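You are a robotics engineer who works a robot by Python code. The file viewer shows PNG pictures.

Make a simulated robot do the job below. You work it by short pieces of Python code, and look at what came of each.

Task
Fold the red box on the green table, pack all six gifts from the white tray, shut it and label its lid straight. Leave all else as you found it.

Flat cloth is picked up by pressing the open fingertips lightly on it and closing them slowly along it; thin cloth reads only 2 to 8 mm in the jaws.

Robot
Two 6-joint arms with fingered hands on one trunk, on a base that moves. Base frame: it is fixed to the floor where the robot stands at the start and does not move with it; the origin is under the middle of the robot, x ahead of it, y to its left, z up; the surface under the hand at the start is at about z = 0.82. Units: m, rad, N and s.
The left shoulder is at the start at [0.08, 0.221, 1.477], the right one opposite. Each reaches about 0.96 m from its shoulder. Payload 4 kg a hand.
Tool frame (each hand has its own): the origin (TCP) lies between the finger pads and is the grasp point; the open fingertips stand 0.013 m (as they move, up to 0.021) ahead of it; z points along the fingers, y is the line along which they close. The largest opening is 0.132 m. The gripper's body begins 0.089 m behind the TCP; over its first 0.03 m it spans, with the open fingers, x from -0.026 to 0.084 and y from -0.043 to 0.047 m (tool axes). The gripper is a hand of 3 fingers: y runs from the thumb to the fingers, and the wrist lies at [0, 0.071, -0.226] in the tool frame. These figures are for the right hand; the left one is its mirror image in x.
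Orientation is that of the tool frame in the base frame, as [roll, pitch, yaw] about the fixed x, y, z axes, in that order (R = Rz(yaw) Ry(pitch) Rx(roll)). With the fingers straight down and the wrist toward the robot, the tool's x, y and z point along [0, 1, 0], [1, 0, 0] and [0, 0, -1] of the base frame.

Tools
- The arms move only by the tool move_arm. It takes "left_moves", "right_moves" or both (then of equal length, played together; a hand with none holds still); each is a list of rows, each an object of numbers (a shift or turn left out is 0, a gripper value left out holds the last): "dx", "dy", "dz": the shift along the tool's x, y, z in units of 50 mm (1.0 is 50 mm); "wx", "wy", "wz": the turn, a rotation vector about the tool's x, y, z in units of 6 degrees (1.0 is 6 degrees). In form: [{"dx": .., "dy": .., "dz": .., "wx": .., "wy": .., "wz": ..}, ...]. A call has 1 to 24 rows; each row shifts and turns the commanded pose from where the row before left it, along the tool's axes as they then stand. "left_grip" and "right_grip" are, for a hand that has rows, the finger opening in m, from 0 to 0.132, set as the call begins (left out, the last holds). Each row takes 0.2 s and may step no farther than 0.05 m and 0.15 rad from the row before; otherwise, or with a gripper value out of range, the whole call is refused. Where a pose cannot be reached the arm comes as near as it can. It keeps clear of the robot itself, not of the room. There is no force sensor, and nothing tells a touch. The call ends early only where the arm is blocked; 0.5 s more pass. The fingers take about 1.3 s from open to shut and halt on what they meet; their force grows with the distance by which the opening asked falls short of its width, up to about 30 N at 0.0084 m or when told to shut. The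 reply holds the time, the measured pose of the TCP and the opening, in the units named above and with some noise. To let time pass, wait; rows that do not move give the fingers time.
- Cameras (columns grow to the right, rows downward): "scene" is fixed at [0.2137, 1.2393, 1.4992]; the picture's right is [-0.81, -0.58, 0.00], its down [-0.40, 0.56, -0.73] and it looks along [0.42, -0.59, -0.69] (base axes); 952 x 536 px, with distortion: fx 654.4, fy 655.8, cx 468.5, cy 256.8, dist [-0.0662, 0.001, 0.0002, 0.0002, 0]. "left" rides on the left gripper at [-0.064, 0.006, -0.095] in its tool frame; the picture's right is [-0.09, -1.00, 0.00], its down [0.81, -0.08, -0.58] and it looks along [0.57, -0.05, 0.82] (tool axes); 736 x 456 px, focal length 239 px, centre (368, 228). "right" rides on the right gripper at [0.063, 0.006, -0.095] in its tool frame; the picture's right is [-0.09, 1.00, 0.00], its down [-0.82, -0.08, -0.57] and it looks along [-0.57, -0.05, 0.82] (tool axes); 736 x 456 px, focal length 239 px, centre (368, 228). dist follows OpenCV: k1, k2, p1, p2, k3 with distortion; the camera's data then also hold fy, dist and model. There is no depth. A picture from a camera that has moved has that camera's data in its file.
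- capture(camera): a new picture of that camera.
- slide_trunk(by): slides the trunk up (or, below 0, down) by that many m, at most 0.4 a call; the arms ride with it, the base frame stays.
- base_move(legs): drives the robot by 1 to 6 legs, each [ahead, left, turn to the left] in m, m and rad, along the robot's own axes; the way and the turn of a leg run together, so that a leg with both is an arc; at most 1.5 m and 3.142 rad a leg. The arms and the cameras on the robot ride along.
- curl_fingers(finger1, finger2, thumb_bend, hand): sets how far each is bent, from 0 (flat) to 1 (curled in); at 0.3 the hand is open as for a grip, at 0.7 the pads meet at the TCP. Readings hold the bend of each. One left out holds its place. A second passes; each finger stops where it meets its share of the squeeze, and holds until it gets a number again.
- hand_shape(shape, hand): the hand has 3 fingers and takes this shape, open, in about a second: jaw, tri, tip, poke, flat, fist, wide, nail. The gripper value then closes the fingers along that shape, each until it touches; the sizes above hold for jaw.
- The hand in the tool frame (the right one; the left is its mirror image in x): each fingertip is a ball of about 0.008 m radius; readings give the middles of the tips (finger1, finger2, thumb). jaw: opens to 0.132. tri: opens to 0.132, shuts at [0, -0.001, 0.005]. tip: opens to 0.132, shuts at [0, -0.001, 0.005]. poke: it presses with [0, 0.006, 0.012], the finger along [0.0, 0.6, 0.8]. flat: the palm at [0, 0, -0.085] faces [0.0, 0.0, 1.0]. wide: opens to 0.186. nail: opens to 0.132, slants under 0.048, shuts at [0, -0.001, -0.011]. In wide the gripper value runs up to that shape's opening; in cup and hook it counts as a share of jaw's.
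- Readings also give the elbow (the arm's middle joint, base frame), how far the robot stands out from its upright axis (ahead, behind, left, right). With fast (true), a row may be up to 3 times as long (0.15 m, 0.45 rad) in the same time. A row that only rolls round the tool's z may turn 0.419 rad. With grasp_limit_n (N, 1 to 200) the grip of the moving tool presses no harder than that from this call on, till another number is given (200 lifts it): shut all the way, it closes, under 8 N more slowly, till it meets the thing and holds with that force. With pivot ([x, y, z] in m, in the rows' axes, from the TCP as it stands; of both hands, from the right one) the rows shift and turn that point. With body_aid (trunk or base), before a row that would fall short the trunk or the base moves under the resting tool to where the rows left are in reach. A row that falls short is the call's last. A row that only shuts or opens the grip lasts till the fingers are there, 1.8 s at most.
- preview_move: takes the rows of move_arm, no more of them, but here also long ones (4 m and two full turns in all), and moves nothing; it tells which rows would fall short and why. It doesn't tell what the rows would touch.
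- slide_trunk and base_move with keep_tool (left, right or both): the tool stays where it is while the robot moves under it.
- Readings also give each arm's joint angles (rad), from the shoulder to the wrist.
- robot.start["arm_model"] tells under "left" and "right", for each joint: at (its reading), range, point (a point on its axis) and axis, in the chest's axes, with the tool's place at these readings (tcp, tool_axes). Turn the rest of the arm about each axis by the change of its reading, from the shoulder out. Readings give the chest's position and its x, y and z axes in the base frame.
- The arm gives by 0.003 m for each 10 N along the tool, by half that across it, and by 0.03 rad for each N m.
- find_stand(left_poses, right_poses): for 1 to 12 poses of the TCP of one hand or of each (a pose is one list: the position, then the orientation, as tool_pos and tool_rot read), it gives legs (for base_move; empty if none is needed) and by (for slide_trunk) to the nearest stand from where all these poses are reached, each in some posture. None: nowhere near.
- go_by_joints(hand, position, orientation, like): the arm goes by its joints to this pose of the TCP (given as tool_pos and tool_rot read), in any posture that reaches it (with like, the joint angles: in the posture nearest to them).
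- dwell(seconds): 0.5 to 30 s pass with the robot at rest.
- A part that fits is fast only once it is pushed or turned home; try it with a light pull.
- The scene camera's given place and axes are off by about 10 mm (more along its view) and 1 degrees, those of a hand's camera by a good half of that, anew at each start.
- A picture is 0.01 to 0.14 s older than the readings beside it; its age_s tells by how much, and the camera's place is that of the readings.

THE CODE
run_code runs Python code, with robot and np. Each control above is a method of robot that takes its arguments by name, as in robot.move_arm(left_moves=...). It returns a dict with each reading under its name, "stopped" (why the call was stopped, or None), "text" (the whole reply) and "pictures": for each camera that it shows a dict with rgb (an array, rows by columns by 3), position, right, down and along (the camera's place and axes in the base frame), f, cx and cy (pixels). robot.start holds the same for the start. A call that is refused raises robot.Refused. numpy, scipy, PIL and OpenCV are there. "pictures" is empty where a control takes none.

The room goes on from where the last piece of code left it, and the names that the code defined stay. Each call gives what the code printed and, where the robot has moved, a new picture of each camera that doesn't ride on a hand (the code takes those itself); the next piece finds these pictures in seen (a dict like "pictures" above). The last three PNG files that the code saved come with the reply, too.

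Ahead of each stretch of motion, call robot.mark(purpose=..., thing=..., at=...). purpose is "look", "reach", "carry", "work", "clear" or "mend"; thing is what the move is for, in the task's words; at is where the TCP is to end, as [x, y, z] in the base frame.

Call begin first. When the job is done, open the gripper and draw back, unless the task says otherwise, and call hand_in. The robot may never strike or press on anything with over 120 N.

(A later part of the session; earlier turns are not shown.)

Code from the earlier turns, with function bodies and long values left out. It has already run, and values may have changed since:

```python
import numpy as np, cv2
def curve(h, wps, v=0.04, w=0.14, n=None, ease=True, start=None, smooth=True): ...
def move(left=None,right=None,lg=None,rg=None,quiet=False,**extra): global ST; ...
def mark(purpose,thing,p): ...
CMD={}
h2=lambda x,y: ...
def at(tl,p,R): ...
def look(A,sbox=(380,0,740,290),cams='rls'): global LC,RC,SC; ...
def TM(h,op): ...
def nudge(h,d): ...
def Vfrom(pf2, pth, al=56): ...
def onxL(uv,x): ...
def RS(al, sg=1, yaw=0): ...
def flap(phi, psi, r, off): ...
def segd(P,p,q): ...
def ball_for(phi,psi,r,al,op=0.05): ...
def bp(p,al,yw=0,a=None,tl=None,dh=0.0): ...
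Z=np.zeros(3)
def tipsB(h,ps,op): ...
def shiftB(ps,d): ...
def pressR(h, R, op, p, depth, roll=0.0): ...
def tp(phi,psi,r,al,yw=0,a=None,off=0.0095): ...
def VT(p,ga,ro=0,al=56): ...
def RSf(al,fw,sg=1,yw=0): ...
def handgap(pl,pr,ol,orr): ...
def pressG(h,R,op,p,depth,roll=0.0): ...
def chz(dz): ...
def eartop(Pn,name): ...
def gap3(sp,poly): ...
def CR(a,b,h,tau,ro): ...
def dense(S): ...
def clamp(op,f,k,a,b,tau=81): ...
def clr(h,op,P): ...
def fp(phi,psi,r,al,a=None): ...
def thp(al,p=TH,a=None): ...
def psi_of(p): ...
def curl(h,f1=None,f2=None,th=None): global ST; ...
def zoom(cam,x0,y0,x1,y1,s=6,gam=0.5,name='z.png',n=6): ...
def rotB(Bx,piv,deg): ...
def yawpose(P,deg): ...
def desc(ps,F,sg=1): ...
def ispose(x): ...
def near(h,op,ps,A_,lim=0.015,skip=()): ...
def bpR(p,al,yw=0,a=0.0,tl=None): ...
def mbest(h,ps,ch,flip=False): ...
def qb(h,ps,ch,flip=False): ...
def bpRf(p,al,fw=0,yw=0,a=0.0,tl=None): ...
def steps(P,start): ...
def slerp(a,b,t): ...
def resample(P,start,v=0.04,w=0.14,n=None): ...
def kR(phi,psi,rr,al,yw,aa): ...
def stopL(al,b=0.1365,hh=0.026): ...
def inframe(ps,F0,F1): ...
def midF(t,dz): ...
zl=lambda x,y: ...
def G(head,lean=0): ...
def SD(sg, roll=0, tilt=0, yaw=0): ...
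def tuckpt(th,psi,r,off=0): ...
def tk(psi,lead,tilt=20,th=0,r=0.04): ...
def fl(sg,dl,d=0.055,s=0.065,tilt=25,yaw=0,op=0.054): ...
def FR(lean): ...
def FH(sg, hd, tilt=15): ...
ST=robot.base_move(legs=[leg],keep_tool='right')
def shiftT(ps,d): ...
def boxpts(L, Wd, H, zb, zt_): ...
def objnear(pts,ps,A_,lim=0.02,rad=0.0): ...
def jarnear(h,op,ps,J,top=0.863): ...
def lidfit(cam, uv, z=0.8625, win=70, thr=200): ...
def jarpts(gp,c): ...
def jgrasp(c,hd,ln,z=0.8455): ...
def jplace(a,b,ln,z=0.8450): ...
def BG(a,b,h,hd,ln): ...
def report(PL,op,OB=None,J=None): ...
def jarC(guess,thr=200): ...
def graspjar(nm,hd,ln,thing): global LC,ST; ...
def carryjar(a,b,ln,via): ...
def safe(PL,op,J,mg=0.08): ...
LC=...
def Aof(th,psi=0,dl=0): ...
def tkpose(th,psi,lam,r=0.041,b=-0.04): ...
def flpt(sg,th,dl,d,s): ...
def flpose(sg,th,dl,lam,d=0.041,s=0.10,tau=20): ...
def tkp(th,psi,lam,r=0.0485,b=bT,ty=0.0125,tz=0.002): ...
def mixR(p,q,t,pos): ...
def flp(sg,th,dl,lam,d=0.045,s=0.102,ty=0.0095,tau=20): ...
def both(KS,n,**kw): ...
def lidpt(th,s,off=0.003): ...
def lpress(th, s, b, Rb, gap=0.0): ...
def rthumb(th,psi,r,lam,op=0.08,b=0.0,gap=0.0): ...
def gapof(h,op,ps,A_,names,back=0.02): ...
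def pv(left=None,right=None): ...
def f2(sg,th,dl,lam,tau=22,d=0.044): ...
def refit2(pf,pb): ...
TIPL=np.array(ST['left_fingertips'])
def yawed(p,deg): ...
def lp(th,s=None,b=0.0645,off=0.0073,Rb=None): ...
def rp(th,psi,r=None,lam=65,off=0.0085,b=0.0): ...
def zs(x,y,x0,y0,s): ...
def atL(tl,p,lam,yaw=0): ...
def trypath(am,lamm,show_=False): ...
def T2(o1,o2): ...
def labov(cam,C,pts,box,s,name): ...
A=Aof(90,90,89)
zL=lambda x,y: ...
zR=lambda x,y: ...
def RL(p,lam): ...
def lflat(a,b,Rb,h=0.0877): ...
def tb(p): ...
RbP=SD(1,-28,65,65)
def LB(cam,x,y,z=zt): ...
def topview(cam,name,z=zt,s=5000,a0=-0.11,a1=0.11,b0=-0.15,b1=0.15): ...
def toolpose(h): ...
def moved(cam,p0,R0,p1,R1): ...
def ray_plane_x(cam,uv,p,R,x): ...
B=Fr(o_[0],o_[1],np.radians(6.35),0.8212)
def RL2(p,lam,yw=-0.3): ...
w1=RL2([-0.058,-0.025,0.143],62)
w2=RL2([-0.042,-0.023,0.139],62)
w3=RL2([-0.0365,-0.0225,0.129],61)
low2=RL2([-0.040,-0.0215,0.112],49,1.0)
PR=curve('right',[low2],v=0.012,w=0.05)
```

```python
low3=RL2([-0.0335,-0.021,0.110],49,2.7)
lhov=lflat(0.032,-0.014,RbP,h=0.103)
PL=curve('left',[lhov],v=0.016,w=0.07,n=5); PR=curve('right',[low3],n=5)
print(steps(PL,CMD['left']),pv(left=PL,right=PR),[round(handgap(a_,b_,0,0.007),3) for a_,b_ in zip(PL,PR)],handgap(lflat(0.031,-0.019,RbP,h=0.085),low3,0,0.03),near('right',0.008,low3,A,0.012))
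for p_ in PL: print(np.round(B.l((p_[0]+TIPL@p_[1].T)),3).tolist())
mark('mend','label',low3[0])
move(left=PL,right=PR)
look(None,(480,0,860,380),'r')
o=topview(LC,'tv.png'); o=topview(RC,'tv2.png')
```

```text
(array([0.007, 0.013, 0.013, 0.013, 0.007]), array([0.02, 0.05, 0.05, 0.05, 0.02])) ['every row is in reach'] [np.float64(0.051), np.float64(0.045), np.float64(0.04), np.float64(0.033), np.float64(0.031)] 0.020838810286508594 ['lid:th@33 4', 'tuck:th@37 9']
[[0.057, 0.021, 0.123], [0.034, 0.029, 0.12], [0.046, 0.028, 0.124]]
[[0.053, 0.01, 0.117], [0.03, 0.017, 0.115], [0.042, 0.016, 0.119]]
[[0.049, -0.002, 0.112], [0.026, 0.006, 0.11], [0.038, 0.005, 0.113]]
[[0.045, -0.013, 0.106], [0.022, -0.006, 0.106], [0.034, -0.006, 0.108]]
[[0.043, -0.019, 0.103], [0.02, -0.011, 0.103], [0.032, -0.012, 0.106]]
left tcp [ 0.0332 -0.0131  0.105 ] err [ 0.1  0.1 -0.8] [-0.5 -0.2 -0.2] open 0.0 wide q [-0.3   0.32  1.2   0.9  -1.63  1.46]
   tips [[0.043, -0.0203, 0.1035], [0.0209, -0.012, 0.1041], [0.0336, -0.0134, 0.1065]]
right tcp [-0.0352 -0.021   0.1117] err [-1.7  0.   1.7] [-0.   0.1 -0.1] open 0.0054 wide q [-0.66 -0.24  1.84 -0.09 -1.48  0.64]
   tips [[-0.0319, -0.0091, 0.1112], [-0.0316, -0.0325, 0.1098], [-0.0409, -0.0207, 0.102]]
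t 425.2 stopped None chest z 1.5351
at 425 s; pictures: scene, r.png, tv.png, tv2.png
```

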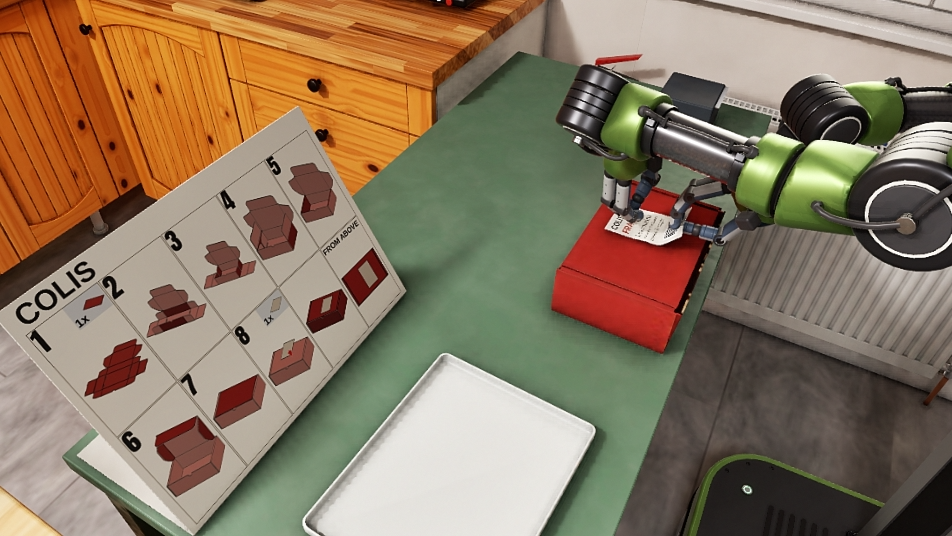

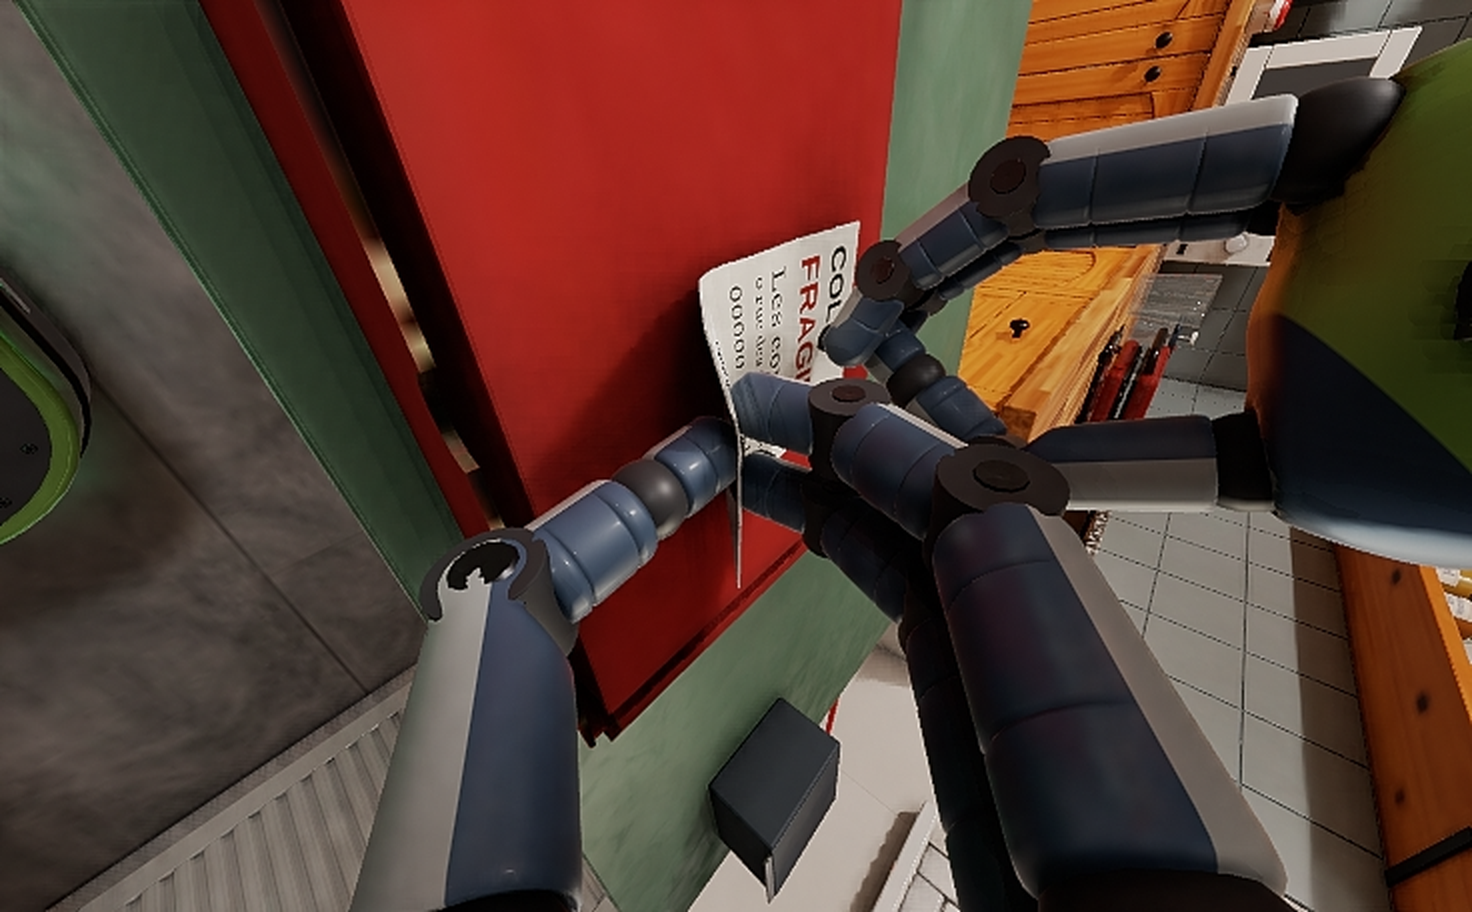

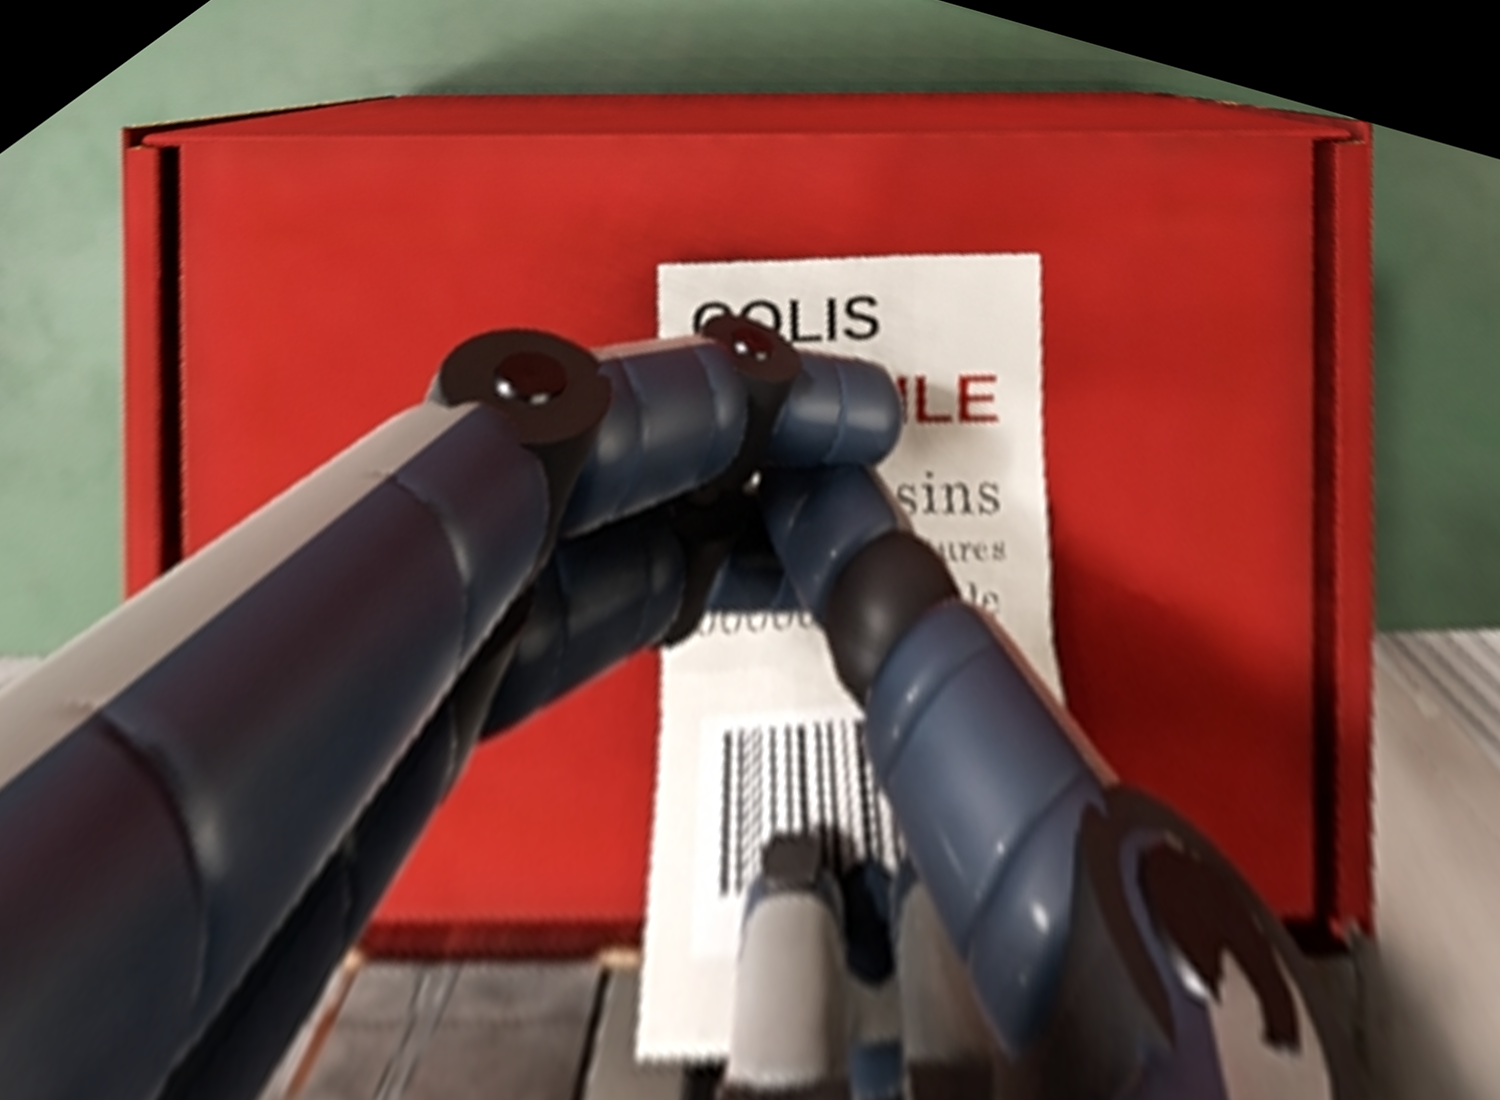

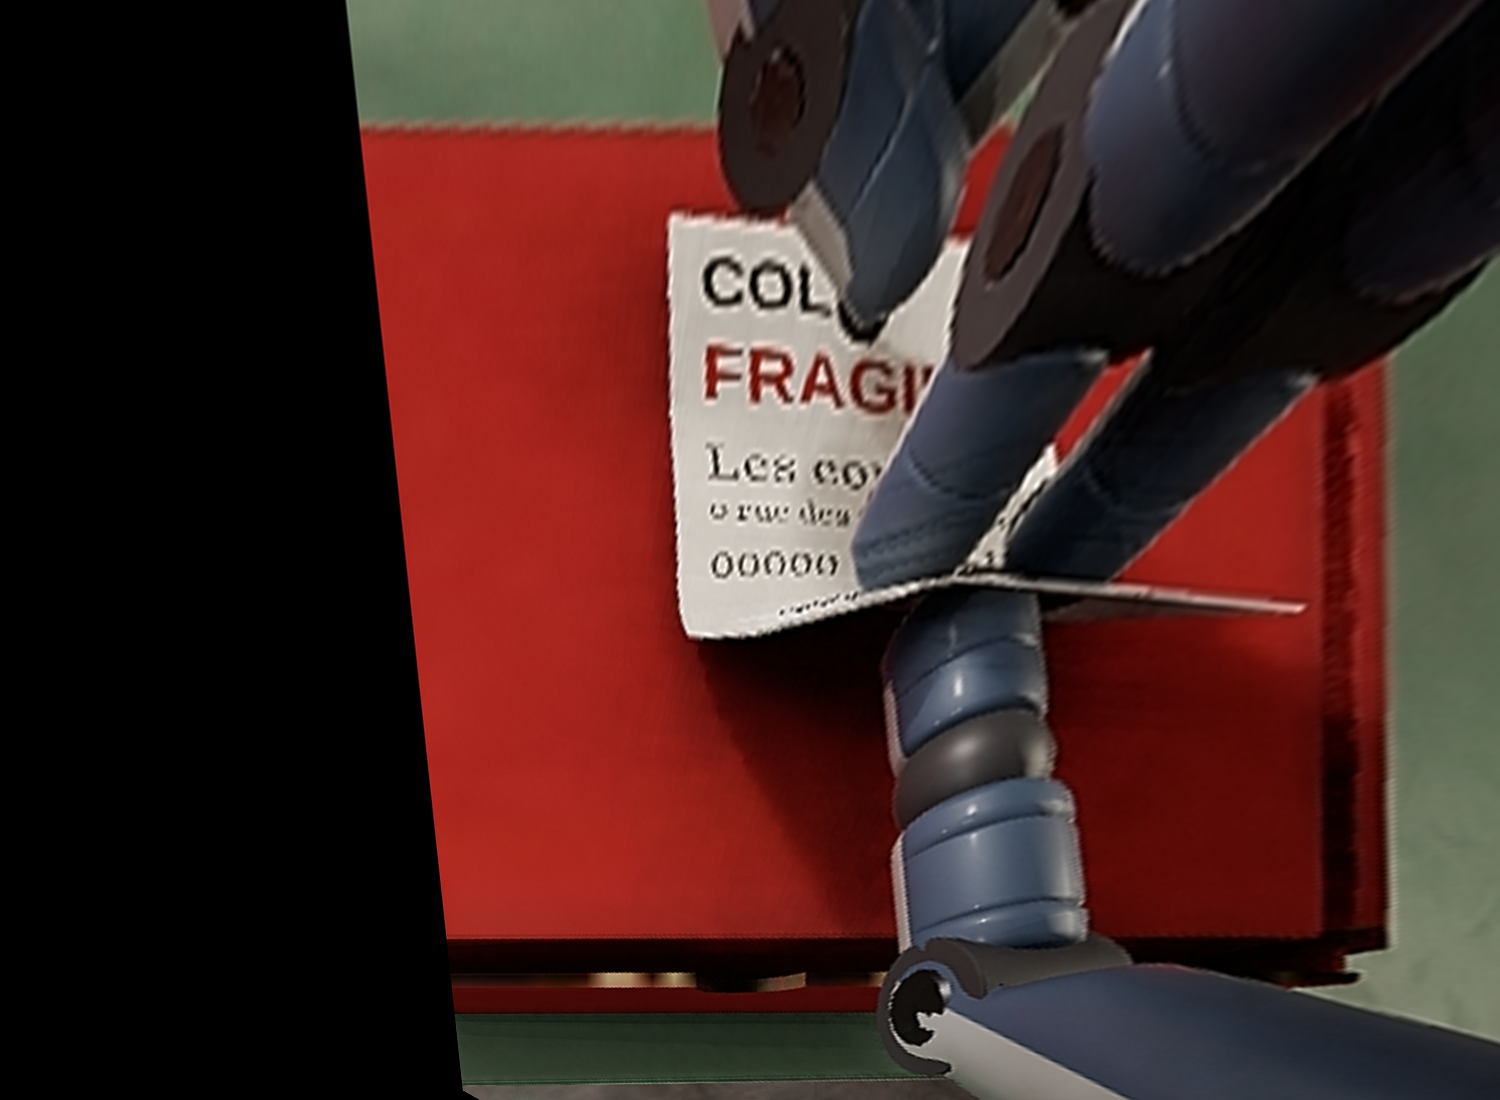

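```python
low4=RL2([-0.0335,-0.0205,0.110],49,1.5)
PL=[lflat(0.032,-0.016,RbP,h=0.100),lflat(0.032,-0.018,RbP,h=0.096),lflat(0.032,-0.019,RbP,h=0.092),lflat(0.032,-0.019,RbP,h=0.0885),lflat(0.032,-0.019,RbP,h=0.086),lflat(0.032,-0.019,RbP,h=0.084)]
PR=[low4]*6
print(pv(left=PL,right=PR))
mark('work','label',PL[-1][0])
move(left=PL,right=PR)
look(None,(480,0,860,380),'r')
o=topview(LC,'tv.png'); o=topview(RC,'tv2.png')
```

```text
['every row is in reach']
left tcp [ 0.0332 -0.0197  0.0886] err [ 0.1 -1.5  1.8] [-0.5 -0.3 -0.2] open 0.0 wide q [-0.31  0.34  1.12  0.9  -1.59  1.42]
   tips [[0.043, -0.027, 0.0871], [0.0209, -0.0187, 0.0877], [0.0336, -0.02, 0.0901]]
right tcp [-0.0358 -0.0198  0.1099] err [-2.3  0.7 -0.1] [-0.   0.   0.3] open 0.0054 wide q [-0.67 -0.23  1.83 -0.1  -1.48  0.67]
   tips [[-0.0334, -0.0083, 0.1087], [-0.0323, -0.0326, 0.1091], [-0.0415, -0.0195, 0.1001]]
t 426.9 stopped None chest z 1.5347
at 427 s; pictures: scene, r.png, tv.png, tv2.png
```

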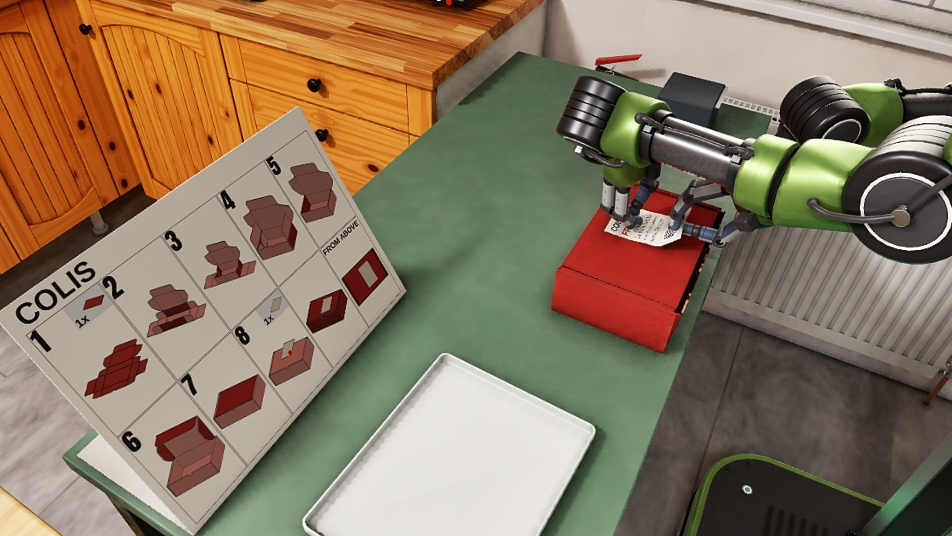

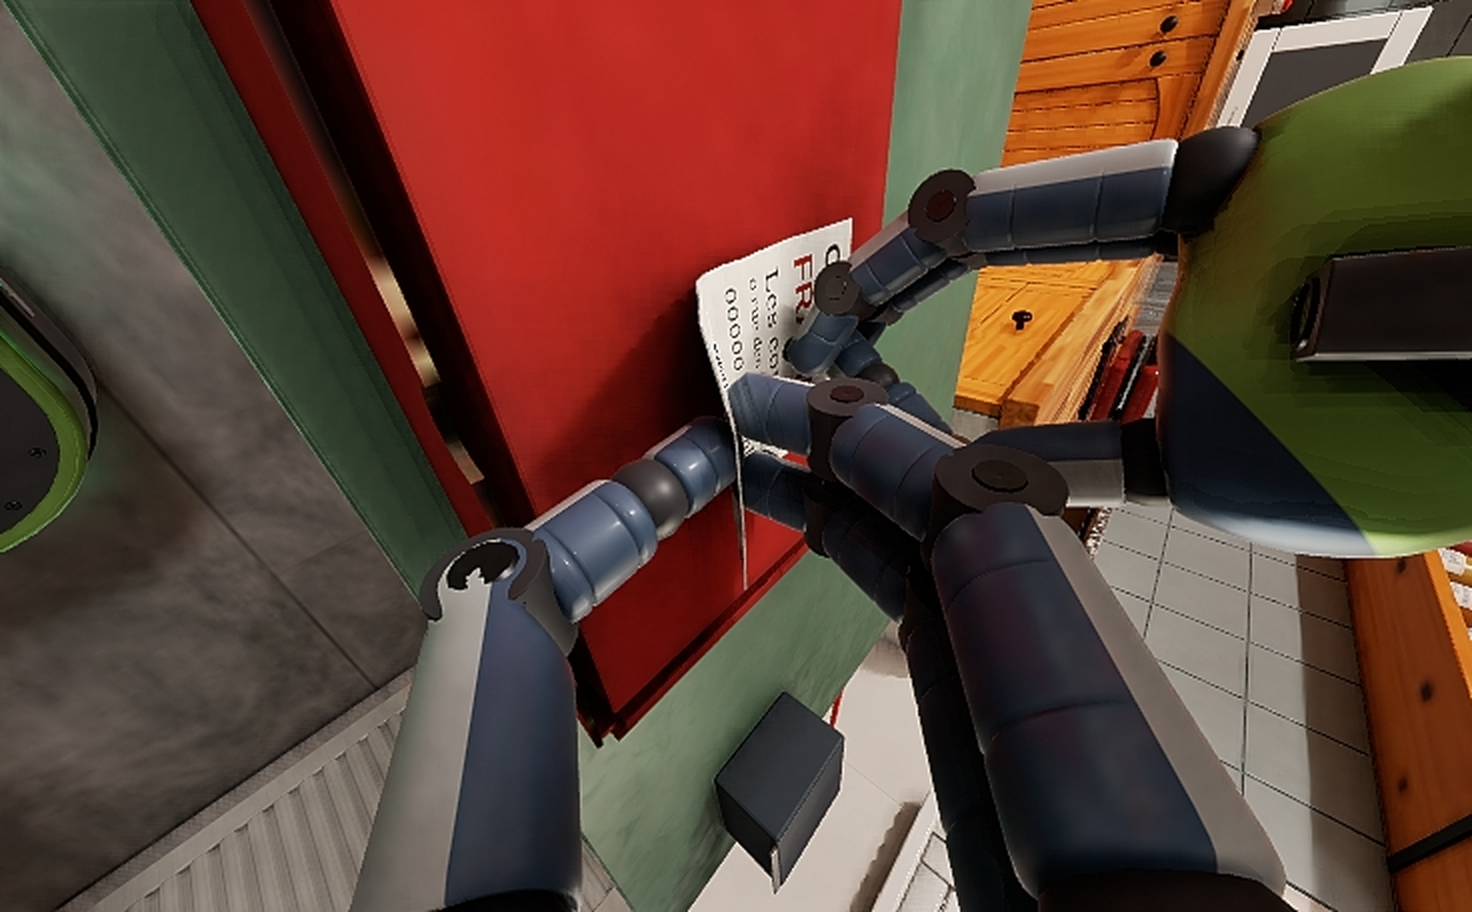

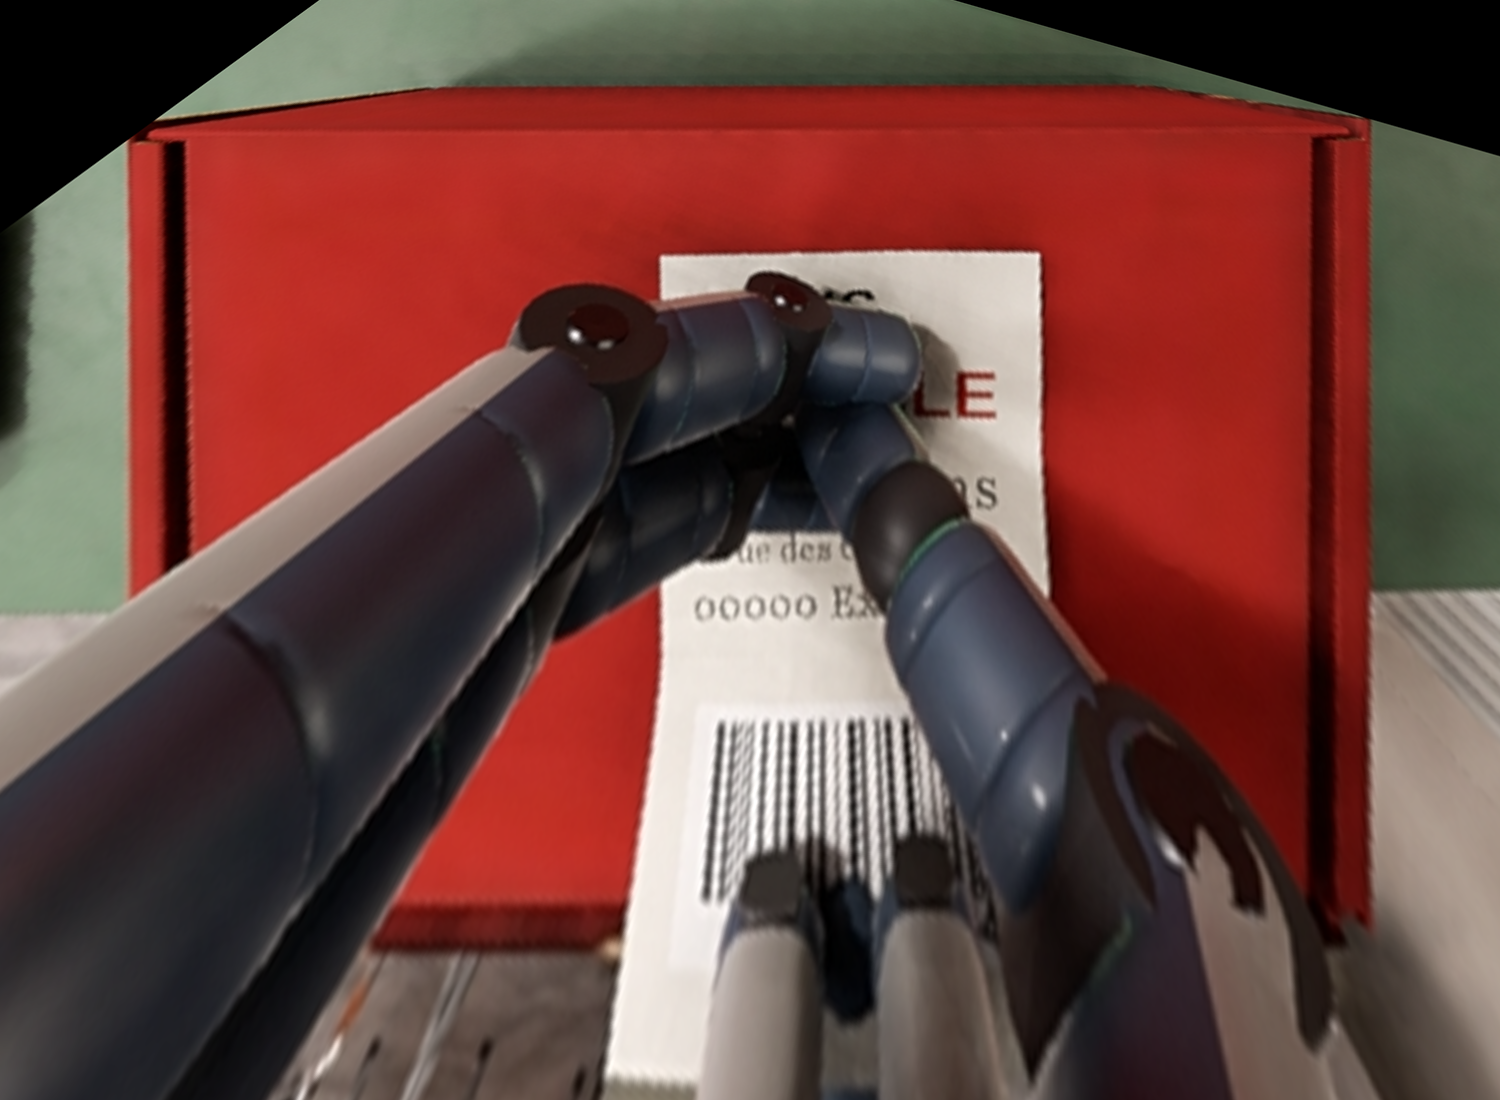

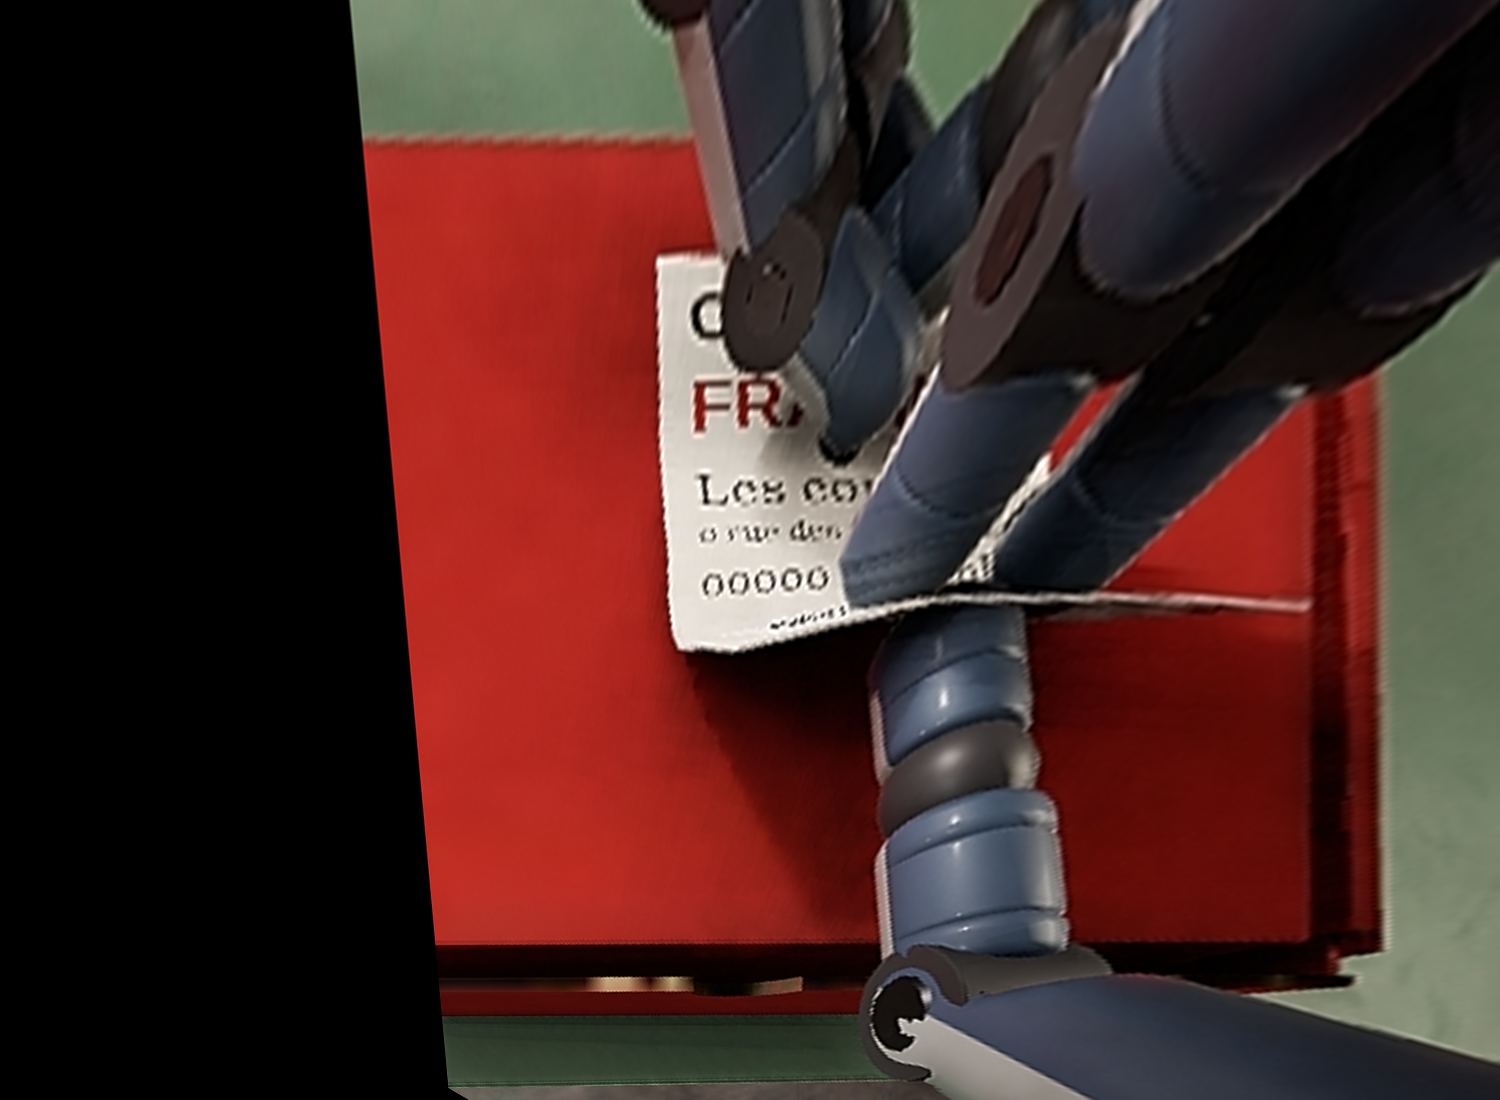

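```python
mark('clear','label',CMD['right'][0])
t0=ST['clock']
move(right=[CMD['right']],rg=0.022,grasp_limit_n=200)
print(ST['clock']-t0,ST['right_bend'],ST['right_fingertips'])
look(None,(480,0,860,380),'rl')
zoom('scene',590,170,790,270,7,0.9,'z3.png')
```

```text
left tcp [ 0.0316 -0.0192  0.0887] err [-1.5 -0.9  1.9] [-0.6 -0.5 -0.1] open 0.0 wide q [-0.31  0.34  1.12  0.9  -1.59  1.42]
   tips [[0.0415, -0.0264, 0.0872], [0.0194, -0.0181, 0.0878], [0.032, -0.0194, 0.0902]]
right tcp [-0.0355 -0.0199  0.1101] err [-2.   0.6  0.1] [0.1 0.  0.3] open 0.03 wide q [-0.67 -0.23  1.83 -0.1  -1.48  0.67]
   tips [[-0.0202, -0.007, 0.1205], [-0.0193, -0.0316, 0.1203], [-0.0518, -0.0207, 0.0857]]
t 428.5 stopped None chest z 1.5346
1.6000000000000227 [0.64, 0.64, 0.58] [[0.0125, 0.0181, 0.005], [-0.0121, 0.0181, 0.0052], [-0.0003, -0.0291, 0.0037]]
at 429 s; pictures: scene, r.png, l.png, z3.png
```

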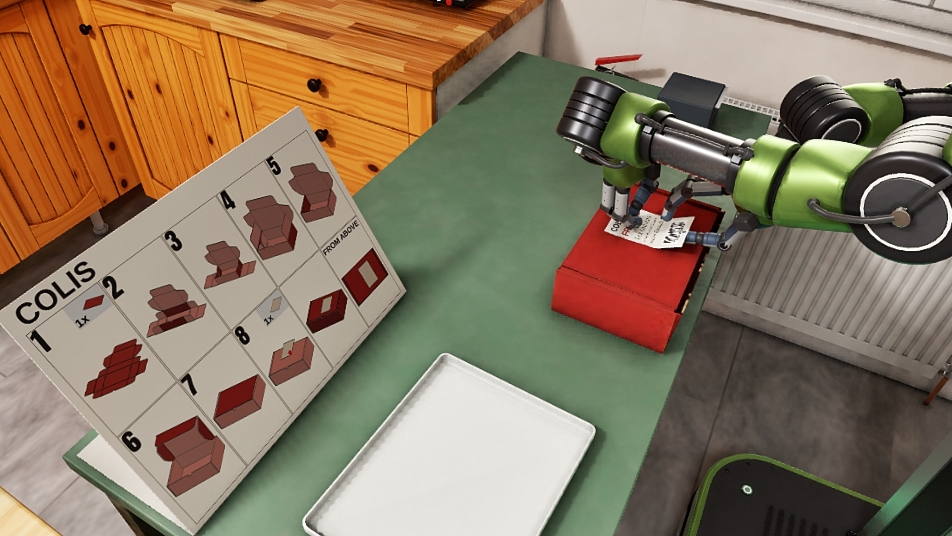

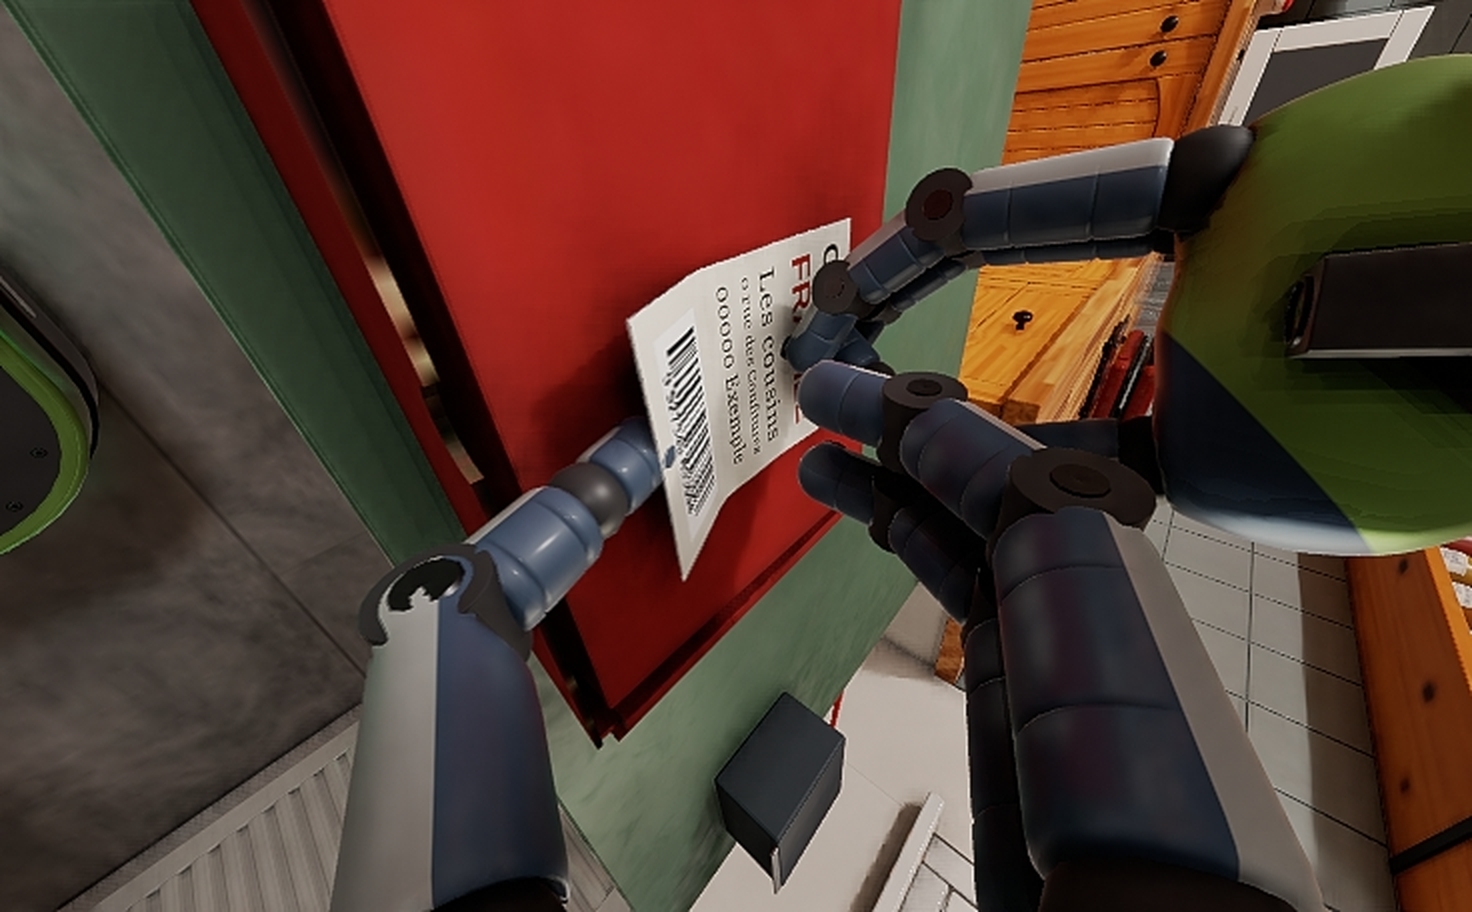

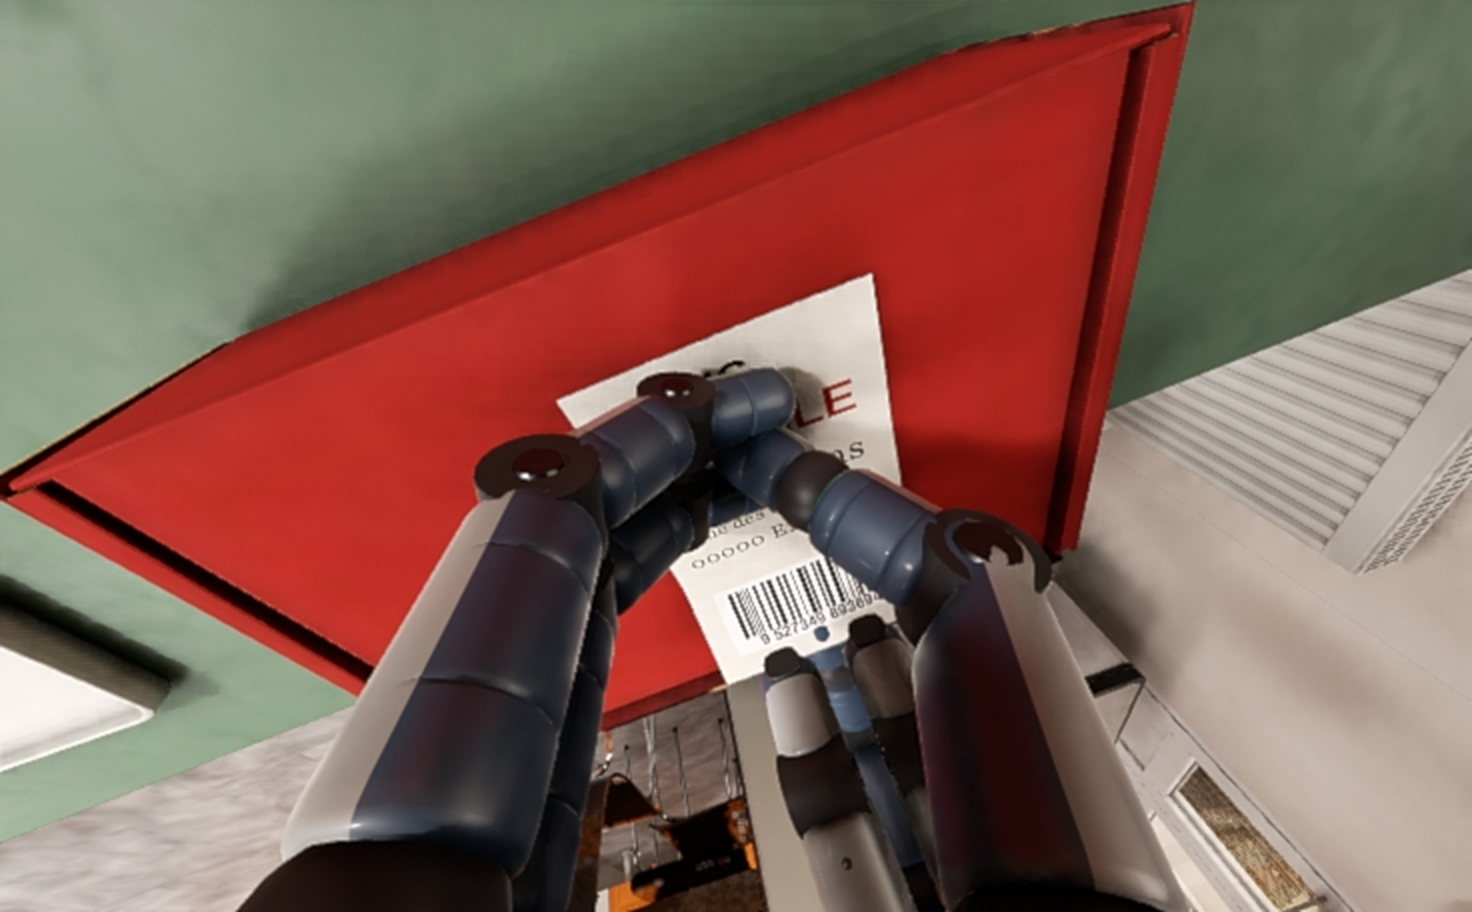

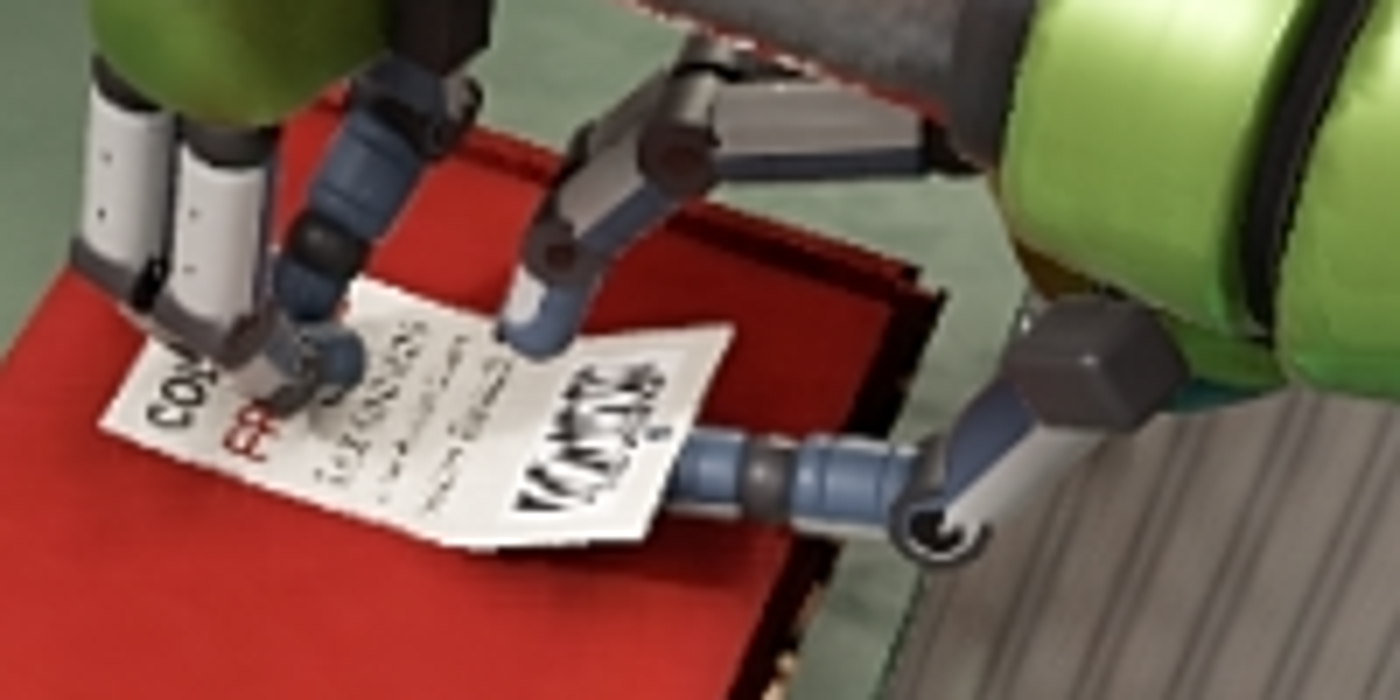

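```python
PR=[RL2([-0.0335-d,-0.0205,0.110+hh],49,1.5) for d,hh in ((0.001,0.001),(0.003,0.002),(0.005,0.002),(0.007,0.002))]
mark('clear','label',PR[-1][0])
move(right=PR)
print(ST['right_bend'],ST['right_fingertips'])
look(None,(480,0,860,380),'rl')
zoom('scene',590,170,790,270,7,0.9,'z3.png')
```

```text
left tcp [ 0.0319 -0.0193  0.0888] err [-1.2 -1.1  2. ] [-0.6 -0.5 -0.1] open 0.0 wide q [-0.31  0.33  1.13  0.9  -1.59  1.42]
   tips [[0.0423, -0.0267, 0.088], [0.0196, -0.0183, 0.0879], [0.0323, -0.0196, 0.0903]]
right tcp [-0.039  -0.0209  0.1124] err [ 1.5 -0.4  0.4] [ 0.1 -0.1  0.2] open 0.0269 wide q [-0.68 -0.24  1.85 -0.1  -1.48  0.68]
   tips [[-0.0238, -0.0079, 0.1228], [-0.0229, -0.0325, 0.1226], [-0.053, -0.0215, 0.0911]]
t 430.3 stopped None chest z 1.535
[0.63, 0.64, 0.6] [[0.0125, 0.0181, 0.005], [-0.0121, 0.0181, 0.0052], [-0.0003, -0.0253, 0.0034]]
at 430 s; pictures: scene, r.png, l.png, z3.png
```

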